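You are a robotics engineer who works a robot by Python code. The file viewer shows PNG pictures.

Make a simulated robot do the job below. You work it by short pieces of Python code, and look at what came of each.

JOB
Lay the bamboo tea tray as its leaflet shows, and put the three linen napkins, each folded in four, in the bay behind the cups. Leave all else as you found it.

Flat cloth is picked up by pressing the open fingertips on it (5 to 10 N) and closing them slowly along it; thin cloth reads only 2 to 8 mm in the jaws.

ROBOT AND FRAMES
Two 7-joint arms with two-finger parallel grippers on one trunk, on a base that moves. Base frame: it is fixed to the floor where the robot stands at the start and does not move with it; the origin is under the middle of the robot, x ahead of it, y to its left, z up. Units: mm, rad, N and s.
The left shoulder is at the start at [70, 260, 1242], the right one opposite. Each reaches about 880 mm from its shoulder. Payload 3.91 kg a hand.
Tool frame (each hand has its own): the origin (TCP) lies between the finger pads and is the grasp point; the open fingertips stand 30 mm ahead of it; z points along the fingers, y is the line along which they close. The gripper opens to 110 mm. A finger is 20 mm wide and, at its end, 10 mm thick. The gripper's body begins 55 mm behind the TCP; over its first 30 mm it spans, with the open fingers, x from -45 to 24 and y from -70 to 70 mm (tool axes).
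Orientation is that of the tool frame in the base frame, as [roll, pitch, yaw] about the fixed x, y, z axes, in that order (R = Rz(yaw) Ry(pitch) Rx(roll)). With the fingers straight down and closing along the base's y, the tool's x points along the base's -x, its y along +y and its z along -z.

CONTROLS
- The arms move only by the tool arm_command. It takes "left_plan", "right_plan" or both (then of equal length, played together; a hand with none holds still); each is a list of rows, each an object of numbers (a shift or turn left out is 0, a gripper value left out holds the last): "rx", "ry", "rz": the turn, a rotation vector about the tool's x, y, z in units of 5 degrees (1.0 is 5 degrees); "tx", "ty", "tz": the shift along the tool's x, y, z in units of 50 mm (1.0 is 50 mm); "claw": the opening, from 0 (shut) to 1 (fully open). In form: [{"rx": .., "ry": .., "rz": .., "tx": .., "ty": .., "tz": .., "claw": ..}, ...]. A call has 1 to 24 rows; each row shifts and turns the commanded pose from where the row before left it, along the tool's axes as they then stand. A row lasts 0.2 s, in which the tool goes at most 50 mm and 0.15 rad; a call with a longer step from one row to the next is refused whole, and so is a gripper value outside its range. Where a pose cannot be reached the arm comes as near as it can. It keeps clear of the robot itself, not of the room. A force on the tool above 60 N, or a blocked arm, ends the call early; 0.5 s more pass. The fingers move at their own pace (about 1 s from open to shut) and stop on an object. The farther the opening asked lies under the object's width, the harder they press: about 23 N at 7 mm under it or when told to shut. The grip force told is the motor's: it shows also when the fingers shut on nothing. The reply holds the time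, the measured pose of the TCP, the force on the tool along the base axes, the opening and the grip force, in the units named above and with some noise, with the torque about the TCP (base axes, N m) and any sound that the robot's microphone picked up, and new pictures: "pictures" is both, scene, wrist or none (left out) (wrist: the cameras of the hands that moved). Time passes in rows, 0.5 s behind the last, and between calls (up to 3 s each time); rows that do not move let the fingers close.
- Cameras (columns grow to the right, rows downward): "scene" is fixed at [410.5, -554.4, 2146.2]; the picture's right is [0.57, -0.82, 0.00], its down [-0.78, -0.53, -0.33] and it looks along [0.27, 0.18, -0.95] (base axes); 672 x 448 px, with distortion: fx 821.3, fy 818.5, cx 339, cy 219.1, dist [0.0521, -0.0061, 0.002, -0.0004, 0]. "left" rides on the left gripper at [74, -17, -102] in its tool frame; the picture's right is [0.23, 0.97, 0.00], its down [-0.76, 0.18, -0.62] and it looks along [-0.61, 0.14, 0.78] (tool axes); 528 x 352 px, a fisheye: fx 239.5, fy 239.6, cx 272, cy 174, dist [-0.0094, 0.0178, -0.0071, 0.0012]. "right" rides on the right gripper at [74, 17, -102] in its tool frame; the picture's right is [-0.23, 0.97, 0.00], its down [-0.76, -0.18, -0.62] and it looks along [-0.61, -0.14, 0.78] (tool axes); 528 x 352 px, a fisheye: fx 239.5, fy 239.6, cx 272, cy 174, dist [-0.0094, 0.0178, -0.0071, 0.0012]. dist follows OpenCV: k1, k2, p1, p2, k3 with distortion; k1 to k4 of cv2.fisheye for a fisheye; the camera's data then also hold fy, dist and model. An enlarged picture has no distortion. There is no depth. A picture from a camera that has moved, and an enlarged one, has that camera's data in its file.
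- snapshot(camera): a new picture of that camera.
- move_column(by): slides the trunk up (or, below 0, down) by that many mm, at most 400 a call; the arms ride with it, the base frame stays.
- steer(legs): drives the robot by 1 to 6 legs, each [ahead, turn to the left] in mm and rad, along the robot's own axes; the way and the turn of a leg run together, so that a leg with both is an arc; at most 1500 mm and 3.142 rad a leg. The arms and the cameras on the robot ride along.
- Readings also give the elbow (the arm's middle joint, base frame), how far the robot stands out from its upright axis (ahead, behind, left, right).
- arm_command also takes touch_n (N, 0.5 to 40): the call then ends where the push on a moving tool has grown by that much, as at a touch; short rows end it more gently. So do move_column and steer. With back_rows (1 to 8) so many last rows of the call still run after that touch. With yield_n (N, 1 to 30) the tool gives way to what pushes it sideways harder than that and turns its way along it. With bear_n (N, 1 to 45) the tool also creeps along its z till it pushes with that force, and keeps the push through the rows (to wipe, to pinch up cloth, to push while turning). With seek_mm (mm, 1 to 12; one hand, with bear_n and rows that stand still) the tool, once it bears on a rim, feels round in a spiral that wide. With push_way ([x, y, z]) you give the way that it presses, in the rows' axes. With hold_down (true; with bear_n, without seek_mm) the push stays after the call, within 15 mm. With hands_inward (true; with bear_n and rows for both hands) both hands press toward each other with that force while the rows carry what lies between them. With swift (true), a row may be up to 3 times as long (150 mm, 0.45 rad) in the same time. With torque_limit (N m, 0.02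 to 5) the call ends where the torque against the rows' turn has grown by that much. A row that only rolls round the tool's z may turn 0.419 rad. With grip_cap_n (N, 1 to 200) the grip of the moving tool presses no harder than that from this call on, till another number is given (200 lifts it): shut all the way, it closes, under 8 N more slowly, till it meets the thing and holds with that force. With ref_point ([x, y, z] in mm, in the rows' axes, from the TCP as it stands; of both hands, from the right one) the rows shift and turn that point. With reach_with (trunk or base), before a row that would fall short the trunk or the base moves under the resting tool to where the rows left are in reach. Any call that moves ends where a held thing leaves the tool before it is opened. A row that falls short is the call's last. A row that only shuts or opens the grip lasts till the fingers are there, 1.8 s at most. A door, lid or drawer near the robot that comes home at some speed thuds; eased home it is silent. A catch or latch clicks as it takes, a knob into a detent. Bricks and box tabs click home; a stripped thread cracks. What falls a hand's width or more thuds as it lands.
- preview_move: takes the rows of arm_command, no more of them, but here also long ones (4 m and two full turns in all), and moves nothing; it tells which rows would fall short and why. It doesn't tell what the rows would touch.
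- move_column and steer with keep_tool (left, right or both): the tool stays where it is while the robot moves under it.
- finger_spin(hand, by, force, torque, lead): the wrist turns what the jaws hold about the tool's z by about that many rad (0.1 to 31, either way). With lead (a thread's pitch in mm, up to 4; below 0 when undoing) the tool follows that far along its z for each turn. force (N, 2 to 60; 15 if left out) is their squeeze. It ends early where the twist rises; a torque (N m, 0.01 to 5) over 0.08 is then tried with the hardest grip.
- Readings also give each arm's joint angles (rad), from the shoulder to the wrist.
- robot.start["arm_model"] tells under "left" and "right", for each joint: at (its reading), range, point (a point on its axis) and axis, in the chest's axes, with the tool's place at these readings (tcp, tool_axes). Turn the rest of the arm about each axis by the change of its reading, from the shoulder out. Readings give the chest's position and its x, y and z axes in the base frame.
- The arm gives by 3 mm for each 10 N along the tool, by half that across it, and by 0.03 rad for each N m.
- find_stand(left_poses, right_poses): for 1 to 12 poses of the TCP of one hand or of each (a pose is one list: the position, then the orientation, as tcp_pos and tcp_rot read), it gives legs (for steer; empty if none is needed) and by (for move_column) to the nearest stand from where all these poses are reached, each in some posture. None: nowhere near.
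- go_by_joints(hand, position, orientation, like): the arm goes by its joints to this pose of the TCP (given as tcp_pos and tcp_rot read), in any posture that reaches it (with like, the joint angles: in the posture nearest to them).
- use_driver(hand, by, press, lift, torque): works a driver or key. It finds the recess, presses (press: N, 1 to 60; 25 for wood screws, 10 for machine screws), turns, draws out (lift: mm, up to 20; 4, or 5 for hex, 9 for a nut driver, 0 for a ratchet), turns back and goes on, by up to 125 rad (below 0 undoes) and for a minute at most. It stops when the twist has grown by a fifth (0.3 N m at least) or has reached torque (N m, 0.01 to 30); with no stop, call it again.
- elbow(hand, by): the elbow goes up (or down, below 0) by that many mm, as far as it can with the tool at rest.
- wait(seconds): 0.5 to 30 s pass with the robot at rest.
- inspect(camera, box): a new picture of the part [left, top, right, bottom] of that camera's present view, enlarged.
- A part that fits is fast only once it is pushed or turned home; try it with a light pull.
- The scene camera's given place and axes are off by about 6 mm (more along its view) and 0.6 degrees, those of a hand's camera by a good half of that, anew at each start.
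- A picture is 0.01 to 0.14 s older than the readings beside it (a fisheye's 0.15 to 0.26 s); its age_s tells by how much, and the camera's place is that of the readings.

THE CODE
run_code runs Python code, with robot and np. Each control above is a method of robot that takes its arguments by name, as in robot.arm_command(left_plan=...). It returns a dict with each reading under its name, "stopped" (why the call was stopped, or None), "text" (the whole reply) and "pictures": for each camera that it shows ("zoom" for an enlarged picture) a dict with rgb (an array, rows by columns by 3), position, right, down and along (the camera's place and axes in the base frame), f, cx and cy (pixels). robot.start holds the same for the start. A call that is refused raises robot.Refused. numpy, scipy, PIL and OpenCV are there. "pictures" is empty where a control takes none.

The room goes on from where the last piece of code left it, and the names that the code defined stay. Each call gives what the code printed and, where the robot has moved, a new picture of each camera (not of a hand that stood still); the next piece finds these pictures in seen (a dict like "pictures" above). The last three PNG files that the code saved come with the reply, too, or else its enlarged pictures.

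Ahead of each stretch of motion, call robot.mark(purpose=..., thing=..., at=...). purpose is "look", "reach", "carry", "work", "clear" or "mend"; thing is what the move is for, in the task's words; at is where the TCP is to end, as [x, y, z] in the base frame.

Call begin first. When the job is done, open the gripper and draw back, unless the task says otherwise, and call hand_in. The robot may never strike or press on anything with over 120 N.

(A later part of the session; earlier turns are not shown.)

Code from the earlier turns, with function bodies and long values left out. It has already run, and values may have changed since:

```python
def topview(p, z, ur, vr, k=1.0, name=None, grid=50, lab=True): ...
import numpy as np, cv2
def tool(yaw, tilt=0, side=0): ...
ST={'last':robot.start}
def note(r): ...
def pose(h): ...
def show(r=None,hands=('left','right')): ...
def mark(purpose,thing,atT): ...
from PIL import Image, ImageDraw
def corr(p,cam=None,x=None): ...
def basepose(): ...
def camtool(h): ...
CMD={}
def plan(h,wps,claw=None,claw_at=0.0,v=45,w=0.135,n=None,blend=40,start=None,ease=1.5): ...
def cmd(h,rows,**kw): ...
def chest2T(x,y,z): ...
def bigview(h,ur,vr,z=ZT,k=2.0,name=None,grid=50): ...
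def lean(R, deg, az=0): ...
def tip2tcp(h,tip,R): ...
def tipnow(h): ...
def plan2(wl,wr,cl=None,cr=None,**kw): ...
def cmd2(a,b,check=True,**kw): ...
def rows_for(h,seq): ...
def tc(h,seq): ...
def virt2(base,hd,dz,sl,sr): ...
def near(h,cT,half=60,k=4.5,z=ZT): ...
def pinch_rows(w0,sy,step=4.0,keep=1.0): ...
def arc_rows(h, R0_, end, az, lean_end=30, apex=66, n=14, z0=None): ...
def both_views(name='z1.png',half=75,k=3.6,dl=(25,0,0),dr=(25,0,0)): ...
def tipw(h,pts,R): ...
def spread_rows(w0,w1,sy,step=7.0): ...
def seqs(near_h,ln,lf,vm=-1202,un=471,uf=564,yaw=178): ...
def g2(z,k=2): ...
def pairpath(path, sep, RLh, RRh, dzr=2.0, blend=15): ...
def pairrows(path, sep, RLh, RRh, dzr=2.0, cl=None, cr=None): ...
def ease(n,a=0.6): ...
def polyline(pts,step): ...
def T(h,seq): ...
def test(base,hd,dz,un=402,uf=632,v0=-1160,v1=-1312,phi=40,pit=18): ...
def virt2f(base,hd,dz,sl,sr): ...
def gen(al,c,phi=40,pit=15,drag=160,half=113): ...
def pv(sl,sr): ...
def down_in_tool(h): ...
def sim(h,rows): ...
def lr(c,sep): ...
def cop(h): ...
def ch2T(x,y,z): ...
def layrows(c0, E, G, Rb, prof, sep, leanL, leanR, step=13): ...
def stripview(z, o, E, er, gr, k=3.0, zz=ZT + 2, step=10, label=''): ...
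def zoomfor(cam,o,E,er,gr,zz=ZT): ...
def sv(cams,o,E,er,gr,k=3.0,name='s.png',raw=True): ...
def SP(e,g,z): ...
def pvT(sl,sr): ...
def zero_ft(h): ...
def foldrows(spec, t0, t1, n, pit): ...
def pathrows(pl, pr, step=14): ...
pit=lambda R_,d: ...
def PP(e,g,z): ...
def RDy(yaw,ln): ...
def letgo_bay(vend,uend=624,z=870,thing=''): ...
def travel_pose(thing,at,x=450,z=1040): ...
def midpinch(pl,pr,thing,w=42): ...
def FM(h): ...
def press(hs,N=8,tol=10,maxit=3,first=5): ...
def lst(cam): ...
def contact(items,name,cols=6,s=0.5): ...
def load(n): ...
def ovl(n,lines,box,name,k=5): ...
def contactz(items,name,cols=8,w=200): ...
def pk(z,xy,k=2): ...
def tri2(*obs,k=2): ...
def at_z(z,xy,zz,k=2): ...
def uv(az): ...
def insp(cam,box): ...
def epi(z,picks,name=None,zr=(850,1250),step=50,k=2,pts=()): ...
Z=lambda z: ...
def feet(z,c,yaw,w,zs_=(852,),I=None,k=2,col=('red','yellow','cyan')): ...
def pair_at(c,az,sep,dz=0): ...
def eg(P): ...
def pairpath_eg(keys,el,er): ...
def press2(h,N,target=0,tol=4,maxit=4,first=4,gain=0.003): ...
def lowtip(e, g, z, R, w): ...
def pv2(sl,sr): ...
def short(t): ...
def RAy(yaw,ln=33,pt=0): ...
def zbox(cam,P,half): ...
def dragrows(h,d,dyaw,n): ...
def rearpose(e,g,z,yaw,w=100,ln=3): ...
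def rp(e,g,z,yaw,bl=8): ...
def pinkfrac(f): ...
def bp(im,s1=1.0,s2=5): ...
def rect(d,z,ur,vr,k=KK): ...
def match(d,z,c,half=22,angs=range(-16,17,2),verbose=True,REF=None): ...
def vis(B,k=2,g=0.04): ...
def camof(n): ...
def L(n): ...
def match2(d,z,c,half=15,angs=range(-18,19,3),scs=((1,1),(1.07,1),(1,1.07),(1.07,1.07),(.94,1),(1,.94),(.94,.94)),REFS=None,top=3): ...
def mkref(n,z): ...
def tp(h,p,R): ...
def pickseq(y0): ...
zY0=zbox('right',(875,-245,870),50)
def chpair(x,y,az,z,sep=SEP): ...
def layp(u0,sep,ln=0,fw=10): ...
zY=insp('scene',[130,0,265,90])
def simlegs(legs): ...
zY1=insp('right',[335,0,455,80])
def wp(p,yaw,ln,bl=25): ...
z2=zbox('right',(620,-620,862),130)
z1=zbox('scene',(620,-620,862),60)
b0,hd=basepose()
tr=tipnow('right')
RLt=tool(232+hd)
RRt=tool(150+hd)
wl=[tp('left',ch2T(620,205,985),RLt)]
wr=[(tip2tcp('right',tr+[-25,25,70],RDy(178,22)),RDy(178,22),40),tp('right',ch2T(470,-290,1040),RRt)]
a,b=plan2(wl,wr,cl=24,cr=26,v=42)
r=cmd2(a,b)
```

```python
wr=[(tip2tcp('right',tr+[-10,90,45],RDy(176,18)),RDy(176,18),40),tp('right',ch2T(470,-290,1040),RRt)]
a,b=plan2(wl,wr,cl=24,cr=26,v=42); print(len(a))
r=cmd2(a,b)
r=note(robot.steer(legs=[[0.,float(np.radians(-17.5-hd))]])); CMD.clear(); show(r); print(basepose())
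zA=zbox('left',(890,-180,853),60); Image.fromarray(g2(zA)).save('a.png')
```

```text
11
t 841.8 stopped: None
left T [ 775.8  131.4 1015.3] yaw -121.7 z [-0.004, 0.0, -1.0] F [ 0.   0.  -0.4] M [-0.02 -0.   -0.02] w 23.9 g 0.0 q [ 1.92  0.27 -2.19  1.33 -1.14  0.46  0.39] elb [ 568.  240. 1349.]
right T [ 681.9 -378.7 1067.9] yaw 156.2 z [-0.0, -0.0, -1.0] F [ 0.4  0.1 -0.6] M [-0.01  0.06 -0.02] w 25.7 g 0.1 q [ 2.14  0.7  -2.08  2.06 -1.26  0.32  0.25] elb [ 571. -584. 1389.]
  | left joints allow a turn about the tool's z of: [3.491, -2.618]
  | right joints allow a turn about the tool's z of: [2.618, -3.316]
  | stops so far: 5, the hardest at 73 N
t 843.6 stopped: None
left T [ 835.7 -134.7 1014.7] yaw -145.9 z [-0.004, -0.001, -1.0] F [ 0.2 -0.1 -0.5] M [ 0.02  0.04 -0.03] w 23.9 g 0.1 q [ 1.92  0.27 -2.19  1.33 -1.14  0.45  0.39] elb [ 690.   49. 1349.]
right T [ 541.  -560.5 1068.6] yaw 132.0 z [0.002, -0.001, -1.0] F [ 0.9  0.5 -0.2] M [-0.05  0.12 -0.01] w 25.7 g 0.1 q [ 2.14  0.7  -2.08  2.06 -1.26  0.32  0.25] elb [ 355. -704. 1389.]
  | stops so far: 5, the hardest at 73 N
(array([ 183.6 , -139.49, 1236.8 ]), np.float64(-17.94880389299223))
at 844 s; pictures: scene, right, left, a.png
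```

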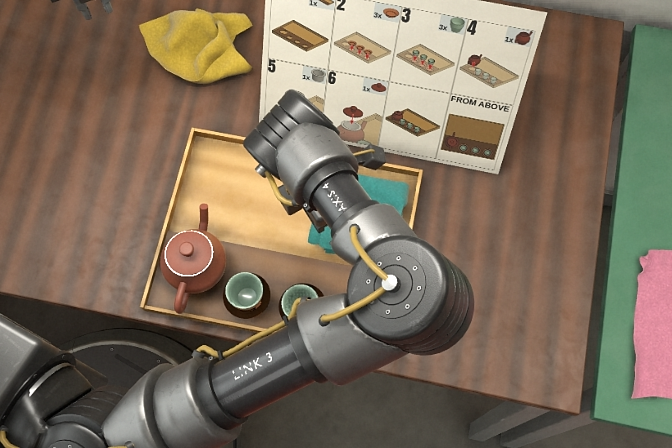

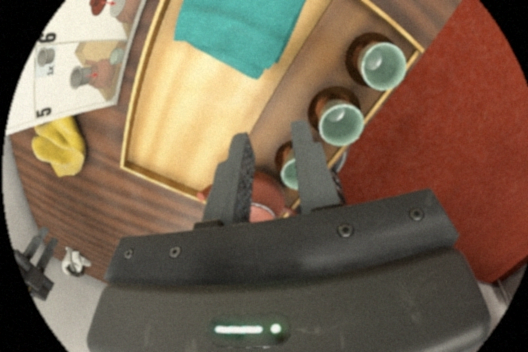

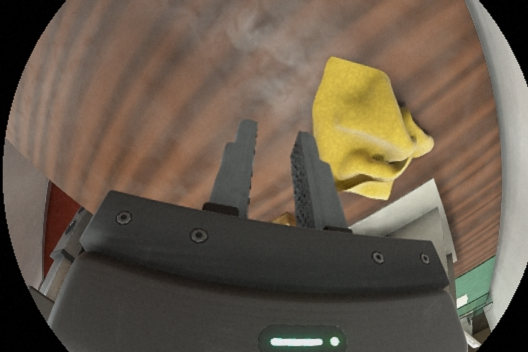

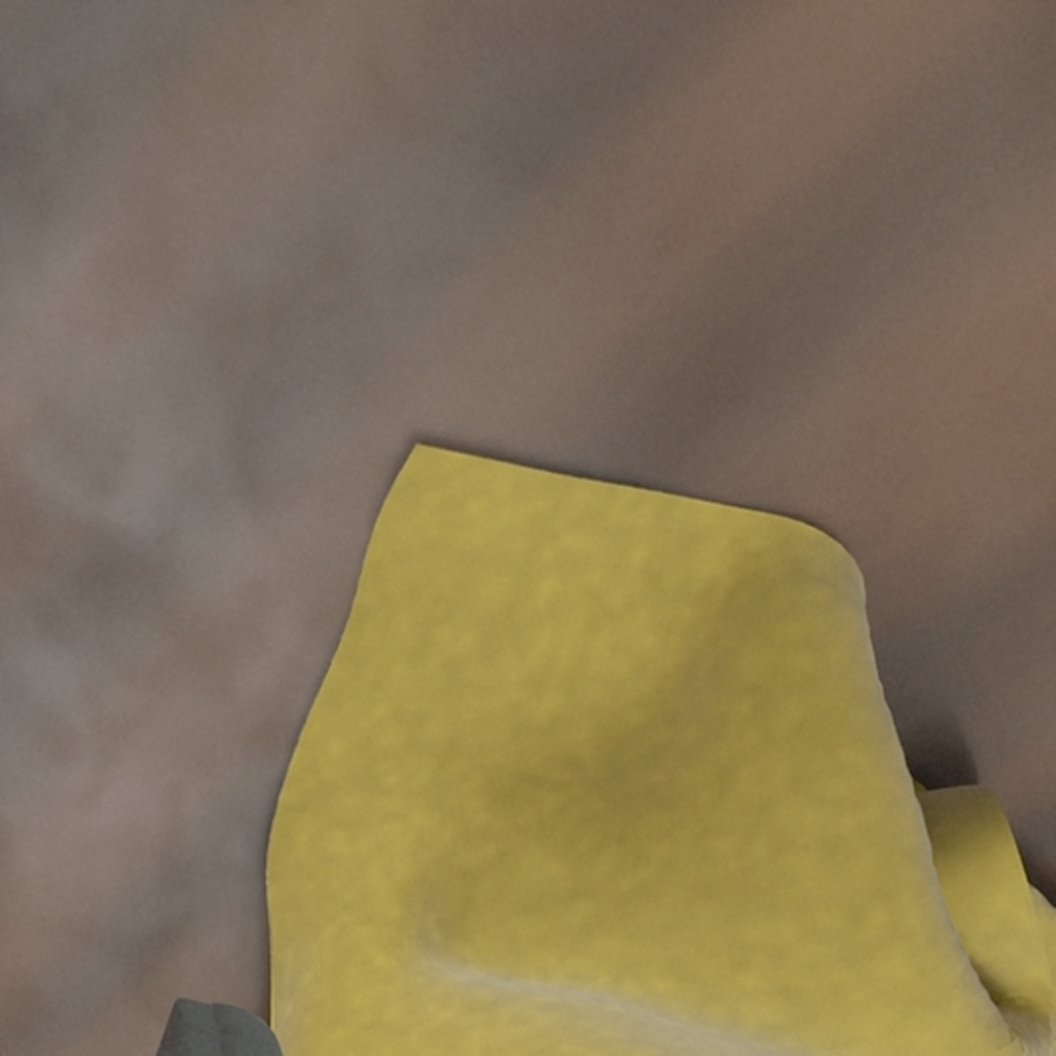

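```python
A=at_z(zA,(417,444),852); h1=at_z(zA,(700,498),853); e1=at_z(zA,(300,740),853); print(A,h1,e1)
azh=np.degrees(np.arctan2(*(h1-A)[1::-1])); print(azh)
cA=A+17*uv(azh)+10.5*uv(azh-90); cA[2]=0; yawA=azh+270; RA_=lean(tool(yawA),3,azh+90)
feet(zA,cA,yawA,24,zs_=(852,)).save('a.png')
wl=[(tip2tcp('left',cA+[-3,2,900],RA_),RA_,20),tp('left',cA+Z(857),RA_)]
rows=plan('left',wl,v=28); print(len(rows),robot.preview_move(left_plan=rows+[dict(tz=0.15)])['text'])
```

```text
[ 901.83 -153.35  852.  ] [ 930.29 -189.12  853.  ] [ 862.1  -178.23  853.  ]
-51.50110654202409
8 every row is in reach
at 844 s; pictures: scene, a.png
```

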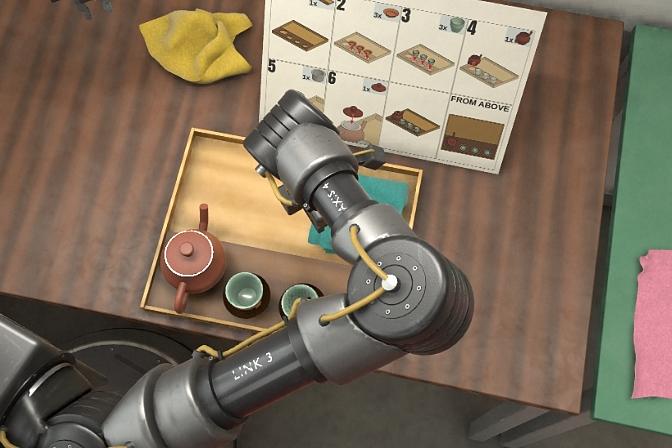

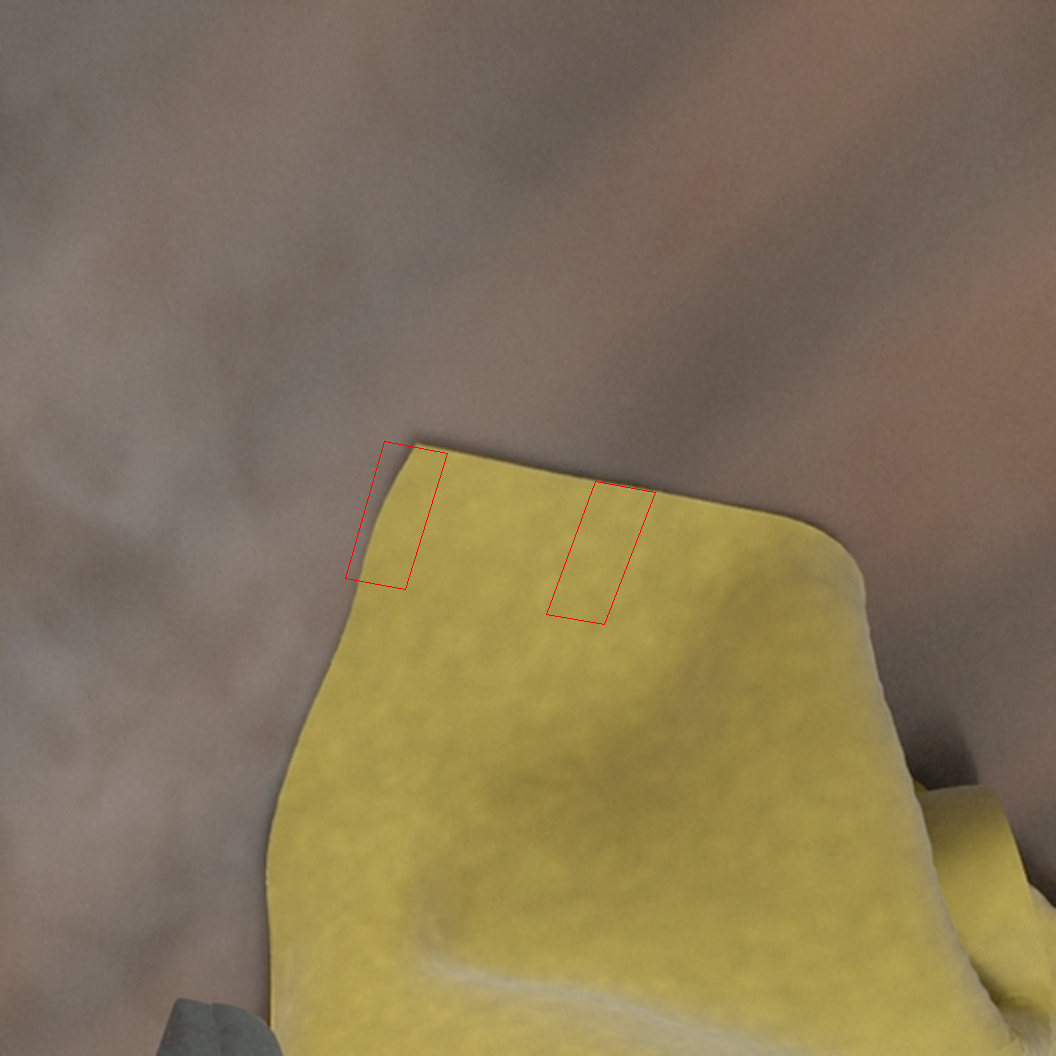

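```python
cA=cA+1.0*uv(azh); RA_=lean(tool(yawA),2,azh+90)
wl=[(tip2tcp('left',cA+[-3,2,900],RA_),RA_,20),tp('left',cA+Z(857),RA_)]
mark('reach','yellow napkin',wl[-1][0]); r=cmd('left',plan('left',wl,v=28)); zero_ft('left')
mark('work','yellow napkin',wl[-1][0]); r=press2('left',7,tol=6,maxit=2,first=5,gain=0.004); print(tipnow('left'))
r=note(robot.arm_command(left_plan=pinch_rows(24,+1)[:-3],bear_n=7)); CMD.pop('left',None); show(r,['left'])
z3=zbox('left',cA+Z(855),60); Image.fromarray(g2(z3)).save('a.png'); print(pinch_rows(24,1))
```

```text
-1.4 6.5 | 
[ 904.72 -173.87  851.87]
t 848.2 stopped: None
left T [ 908.2 -180.8  881.7] yaw -141.4 z [0.028, 0.021, -0.999] F [-0.6  1.6  7.4] M [ 0.04  0.09 -0.04] w 9.3 g 15.2 q [ 1.51 -0.12 -2.55  0.4  -0.99  0.79  0.22] elb [ 665.  -86. 1188.]
  | left joints allow a turn about the tool's z of: [3.142, -2.793]
  | stops so far: 5, the hardest at 73 N
[{'ty': 0.04, 'claw': 0.18181818181818182}, {'ty': 0.04, 'claw': 0.14545454545454545}, {'ty': 0.04, 'claw': 0.10909090909090909}, {'ty': 0.07, 'claw': 0.045454545454545456}, {'ty': 0.02, 'claw': 0.0}, {}, {}]
at 848 s; pictures: scene, left, a.png
```

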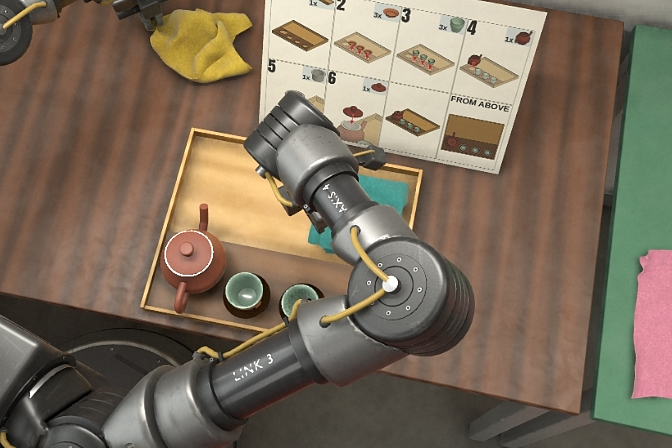

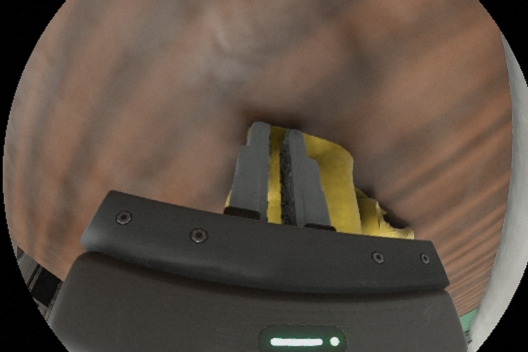

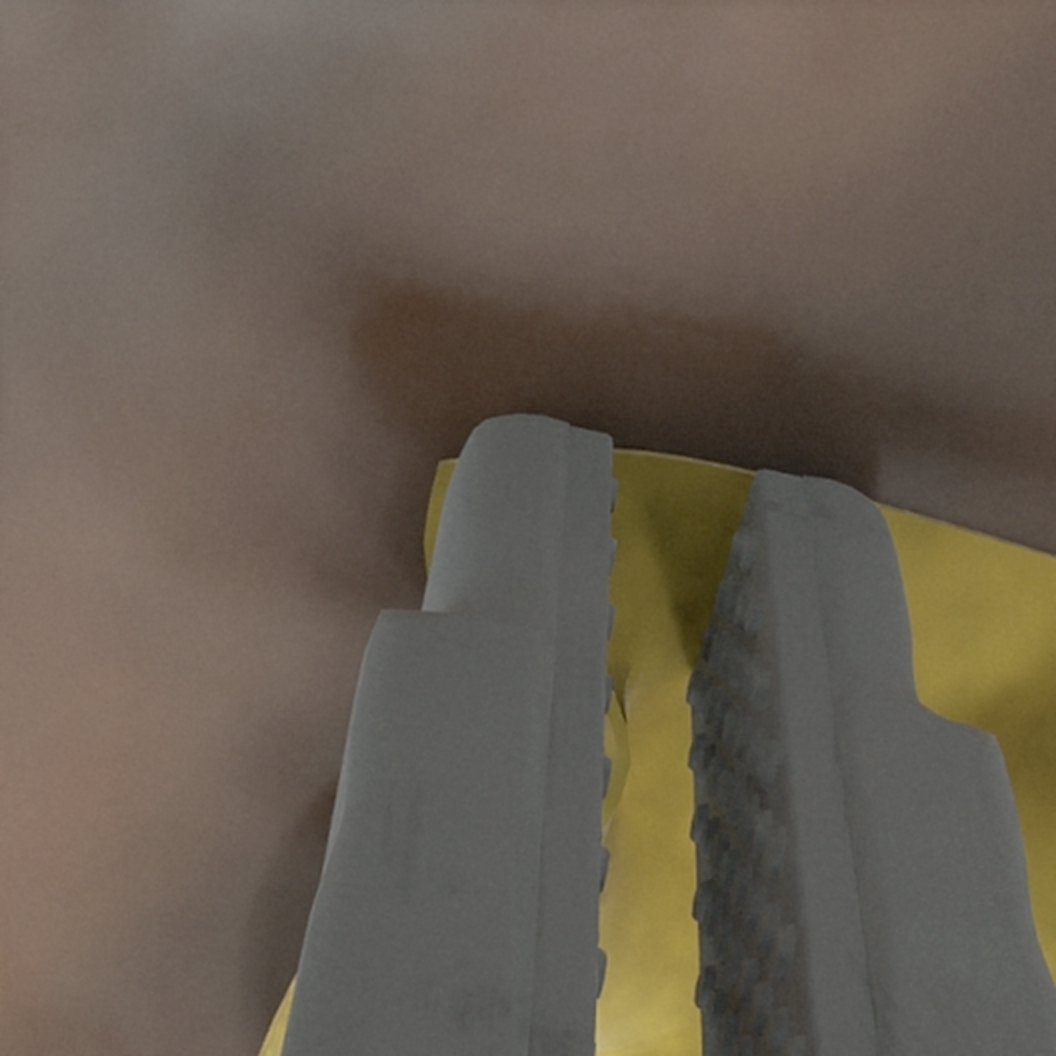

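```python
r=note(robot.arm_command(left_plan=[dict(ty=0.02,claw=0.0),{},{}],bear_n=6)); show(r,['left'])
z3=zbox('left',cA+Z(855),45); Image.fromarray(g2(z3)).save('a.png'); z1=insp('scene',[135,5,195,45]); Image.fromarray(g2(z1)).save('b.png')
```

```text
t 848.9 stopped: None
left T [ 908.5 -181.6  881.8] yaw -141.5 z [0.03, 0.022, -0.999] F [-0.6  1.2  5.6] M [ 0.03  0.07 -0.04] w 8.1 g 22.0 q [ 1.51 -0.12 -2.55  0.4  -0.99  0.8   0.22] elb [ 664.  -87. 1188.]
  | left joints allow a turn about the tool's z of: [3.142, -2.793]
  | stops so far: 5, the hardest at 73 N
at 849 s; pictures: scene, a.png, b.png
```

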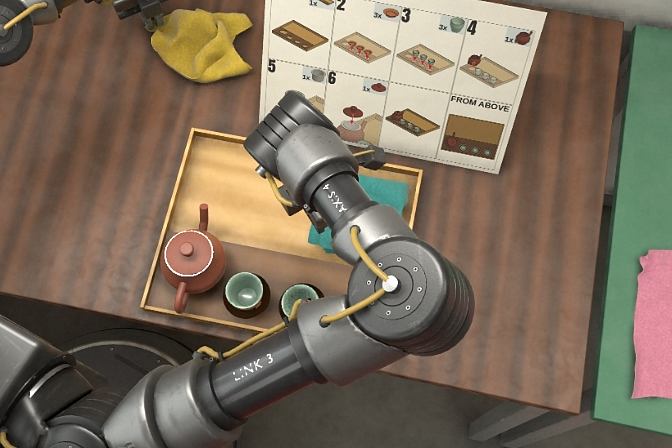

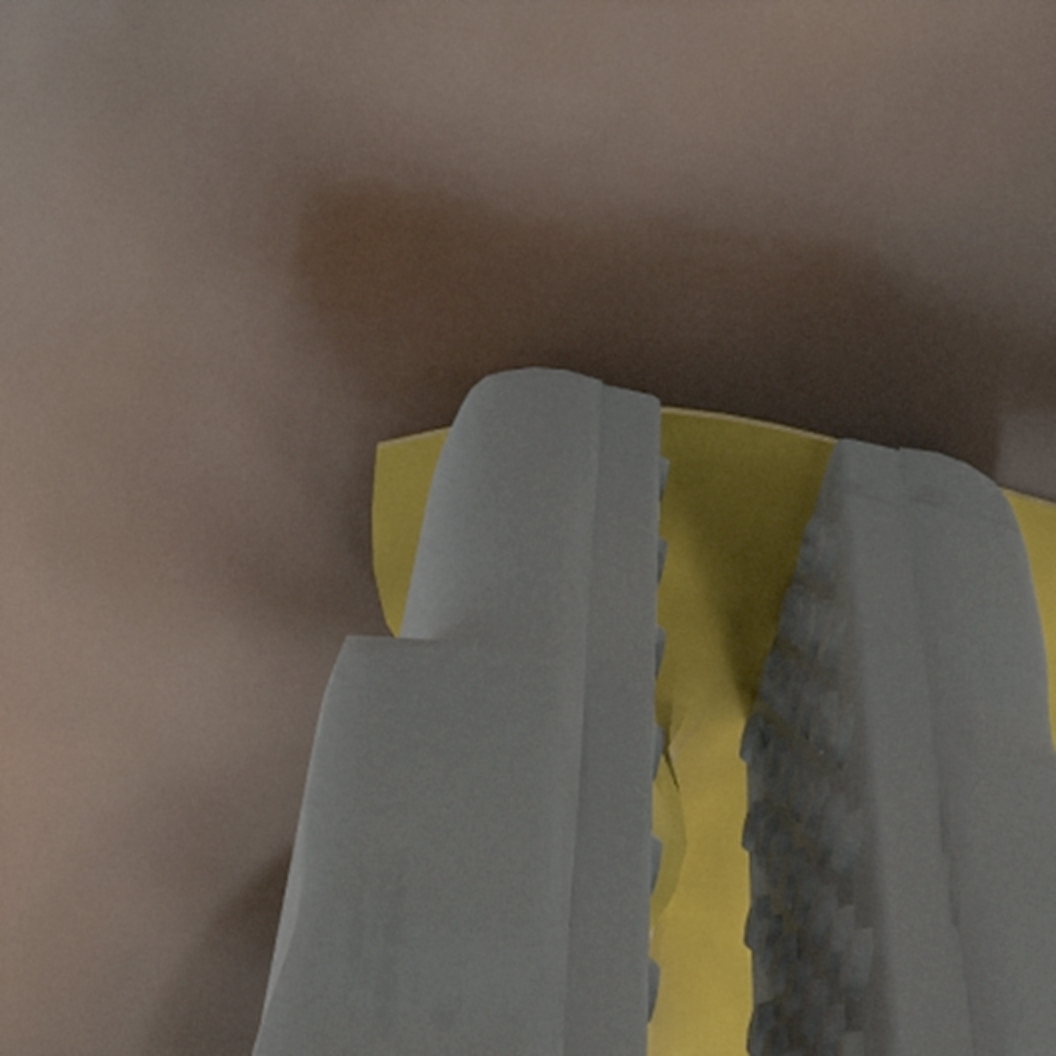

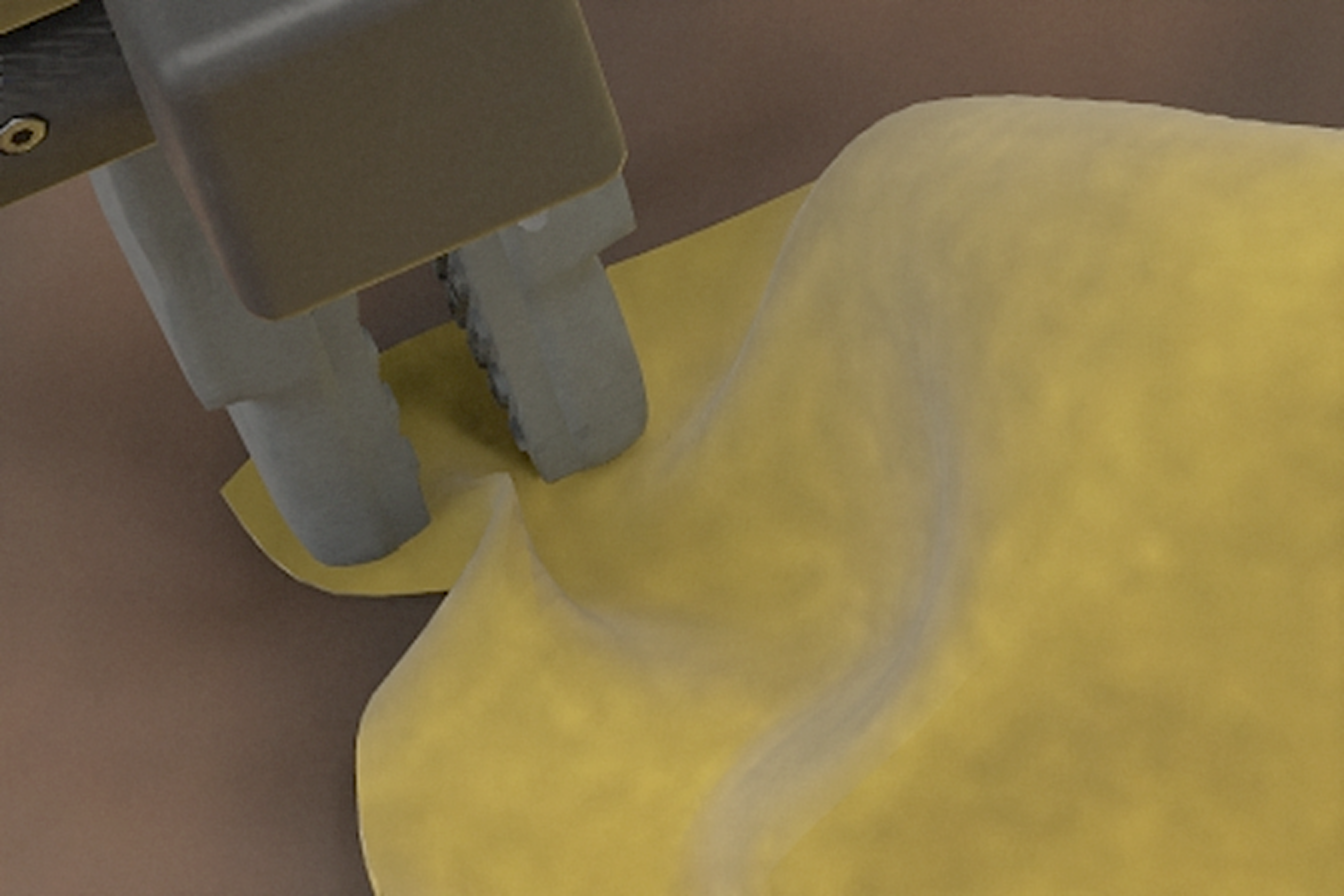

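```python
t0=tipnow('left'); R0=pose('left')[1]
mark('carry','yellow napkin',(560,60,900)); r=cmd('left',plan('left',[tp('left',t0+[-2,12,18],R0)],v=9)); show(r,['left'])
z3=zbox('left',tipnow('left'),55); Image.fromarray(g2(z3)).save('a.png'); z1=insp('scene',[115,0,205,60]); Image.fromarray(g2(z1)).save('b.png')
```

```text
t 850.1 stopped: None
left T [ 906.4 -170.7  896.4] yaw -141.5 z [0.03, 0.022, -0.999] F [ 0.2  0.  -0.5] M [-0.02  0.04 -0.02] w 1.8 g 6.8 q [ 1.56 -0.05 -2.39  0.51 -1.09  0.65  0.15] elb [ 676.  -67. 1211.]
  | left joints allow a turn about the tool's z of: [3.316, -2.967]
  | stops so far: 5, the hardest at 73 N
at 850 s; pictures: scene, left, a.png, b.png
```

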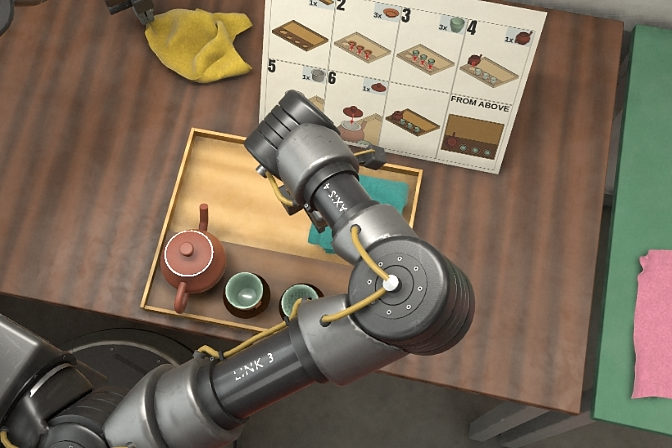

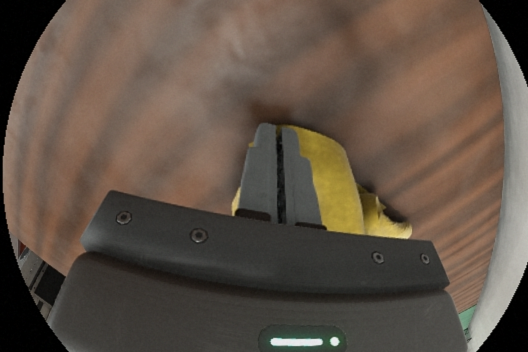

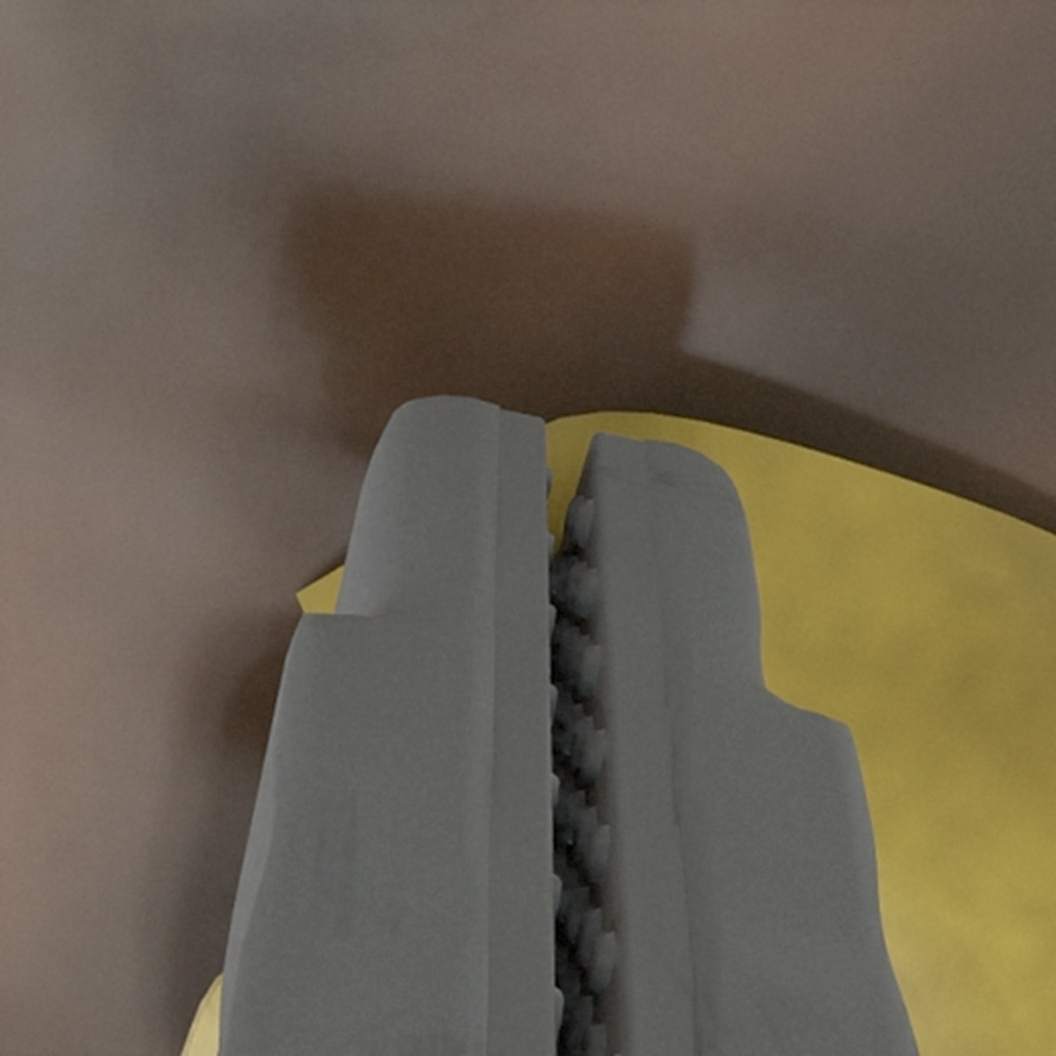

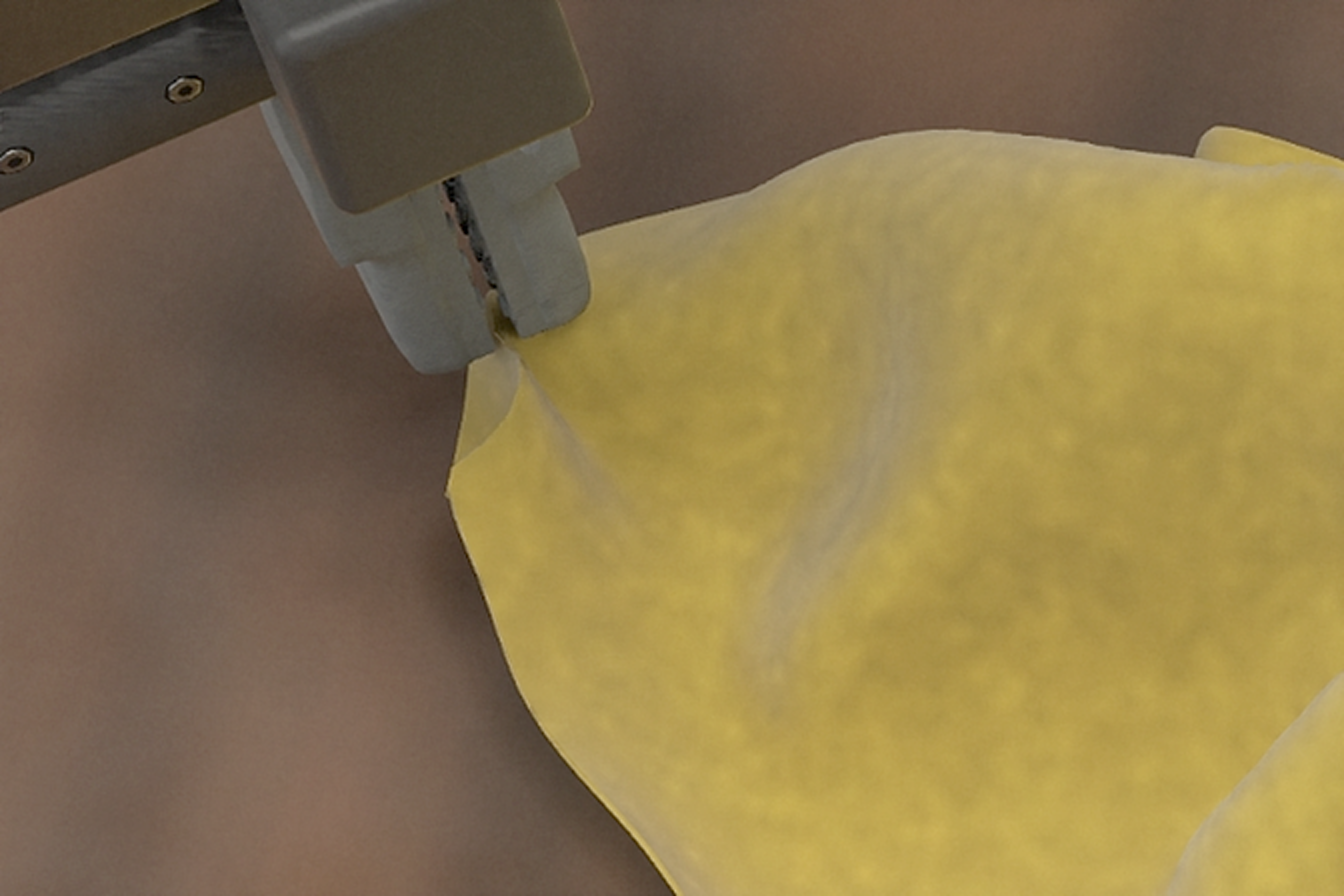

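```python
import inspect as _insp
show(ST['last'])
print(tipnow('left'),tipnow('right'))
zl=zbox('left',(905,-175,862),70)
zs=zbox('scene',(860,-240,860),90)
ps=dict(robot.snapshot(camera='scene')['pictures']['scene'],cam='scene')
Image.fromarray(g2(zl,1)).save('a.png'); Image.fromarray(g2(zs,1)).save('b.png')
topview(corr(ps),855,(370,1070),(-750,500),0.9,'c.png')
print(zl['rgb'].shape)
```

```text
t 850.1 stopped: None
left T [ 906.4 -170.7  896.4] yaw -141.5 z [0.03, 0.022, -0.999] F [ 0.2  0.  -0.5] M [-0.02  0.04 -0.02] w 1.8 g 6.8 q [ 1.56 -0.05 -2.39  0.51 -1.09  0.65  0.15] elb [ 676.  -67. 1211.]
right T [ 540.5 -561.6 1068.4] yaw 132.1 z [0.001, 0.001, -1.0] F [ 0.5 -0.2 -0.2] M [ 0.04  0.07 -0.01] w 25.7 g 0.1 q [ 2.14  0.7  -2.08  2.06 -1.26  0.32  0.25] elb [ 355. -704. 1389.]
  | left joints allow a turn about the tool's z of: [3.316, -2.967]
  | stops so far: 5, the hardest at 73 N
[ 908.34 -170.53  866.57] [ 540.65 -560.72 1039.4 ]
(528, 528, 3)
at 850 s; pictures: a.png, b.png, c.png
```

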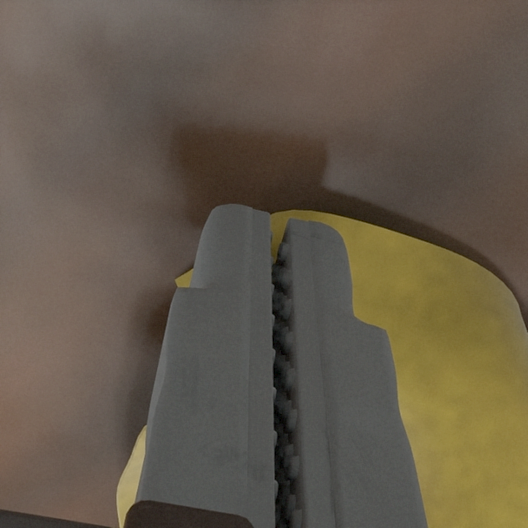

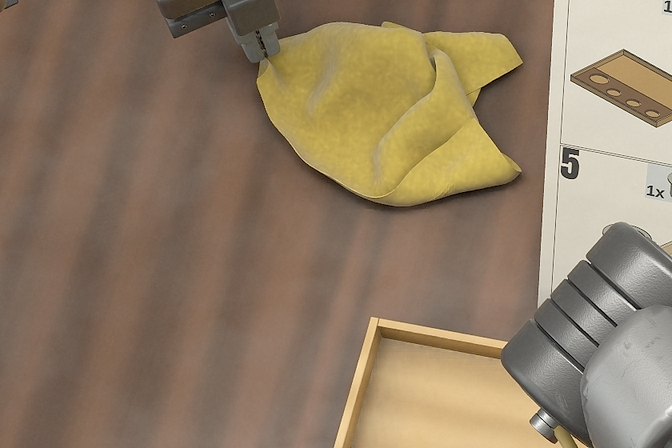

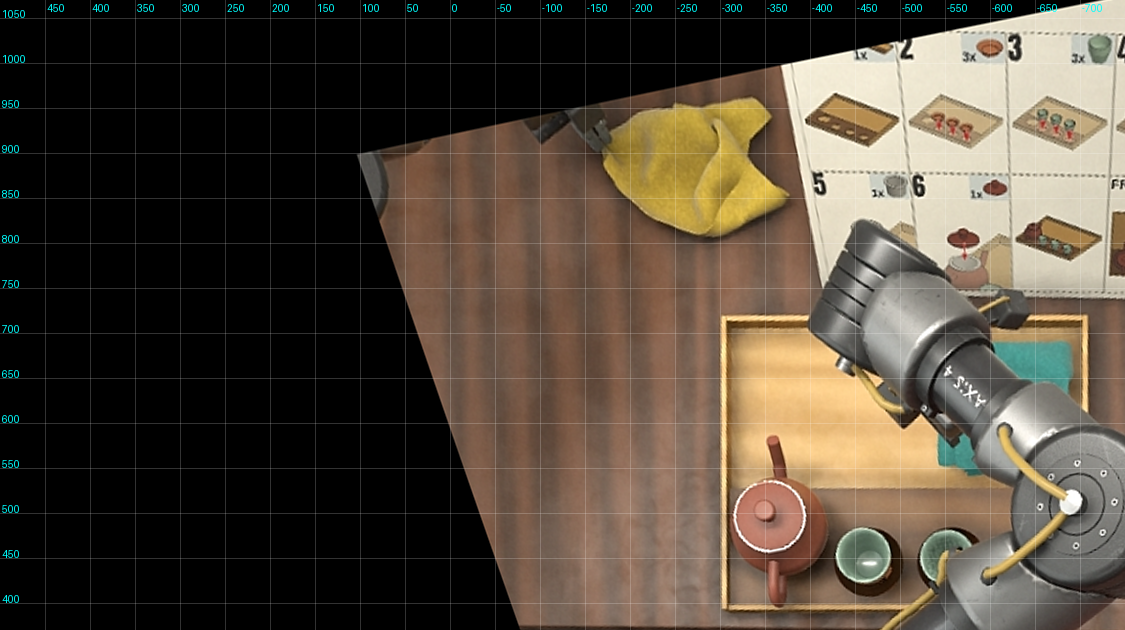

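```python
bp_,hd=basepose(); print(bp_,hd)
dh=6-hd
rel=tipnow('left')-np.r_[bp_[:2],0]; a=np.radians(dh)
end=np.r_[bp_[:2],0]+np.array([rel[0]*np.cos(a)-rel[1]*np.sin(a),rel[0]*np.sin(a)+rel[1]*np.cos(a),rel[2]+30])
print(end)
mark('carry','yellow napkin',end)
r=note(robot.steer(legs=[[0.,float(a)]])); CMD.clear(); show(r); print(r['text'][:400]); print(basepose(),tipnow('left'),tipnow('right'))
ps=dict(robot.snapshot(camera='scene')['pictures']['scene'],cam='scene')
topview(corr(ps),855,(370,1070),(-500,500),1.0,'c.png')
```

```text
[ 182.86 -140.7  1236.7 ] -17.91403691212167
[858.16 126.11 896.57]
t 851.9 stopped: None
left T [854.  132.6 896.6] yaw -116.9 z [0.015, 0.037, -0.999] F [ 0.1  0.1 -0.7] M [-0.04  0.02 -0.03] w 1.8 g 7.2 q [ 1.56 -0.06 -2.41  0.49 -1.09  0.67  0.15] elb [ 601.  128. 1209.]
right T [ 683.4 -375.7 1068.1] yaw 156.7 z [0.001, 0.001, -1.0] F [ 0.5 -0.1 -0.4] M [ 0.    0.08 -0.01] w 25.7 g 0.1 q [ 2.14  0.7  -2.08  2.06 -1.26  0.32  0.25] elb [ 575. -581. 1389.]
  | stops so far: 5, the hardest at 73 N
time: 851.9
left_tcp_pos: [731.1, 460.9, 896.6]
left_tcp_rot: [-3.138, -0.04, 1.51]
left_force: [0.1, 0.1, -0.7]
left_moment: [-0.04, 0.0, -0.03]
left_grip_width: 1.8
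left_grip_force: 7.2
left_joint angles: [1.559, -0.058, -2.409, 0.49, -1.086, 0.668, 0.148]
left_elbow: [501.0, 356.0, 1209.0]
right_tcp_pos: [776.4, -73.4, 1068.1]
right_tcp_rot: [-3.14, 0.0, 0.002]
right_force: [0.5, 0.1, -0.4]
rig
(array([ 183.18, -142.47, 1236.7 ]), np.float64(6.718689344636851)) [855.46 133.31 866.77] [ 683.49 -374.85 1039.1 ]
at 852 s; pictures: scene, right, left, c.png
```

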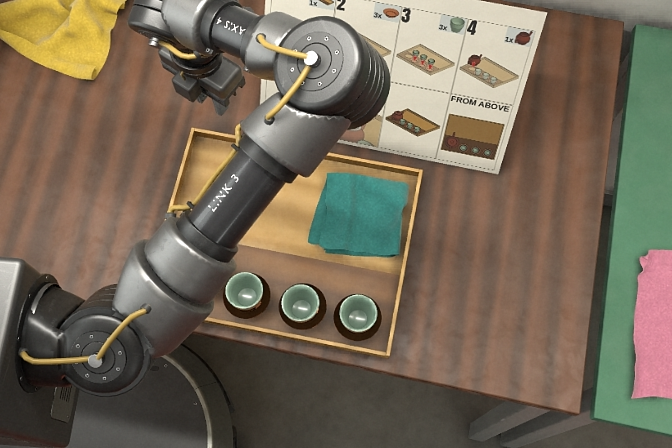

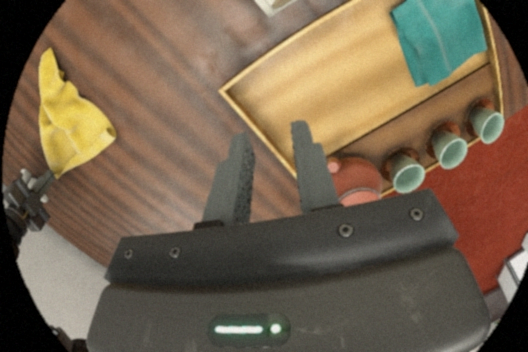

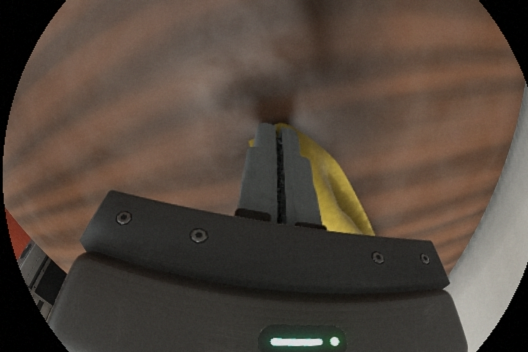

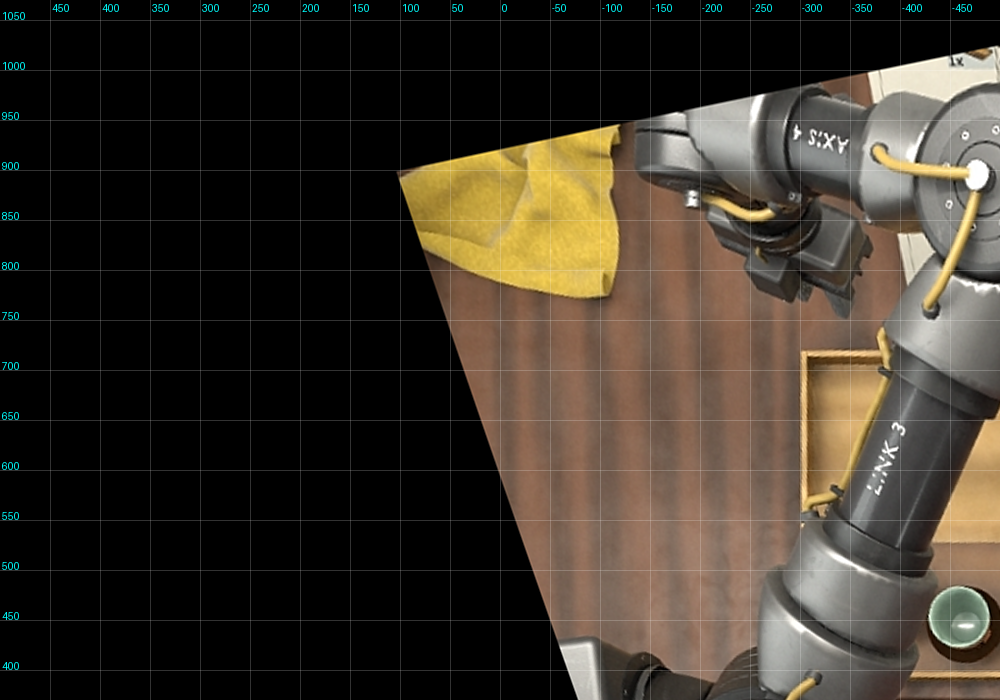

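```python
zs=insp('scene',[0,0,170,113])
zr=zbox('right',(850,-40,860),75)
Image.fromarray(g2(zs,2)).save('a.png'); Image.fromarray(g2(zr,2)).save('b.png')
topview(corr(zr),853,(700,1050),(-250,200),2.0,'c.png')
```

```text
at 852 s; pictures: a.png, b.png, c.png
```

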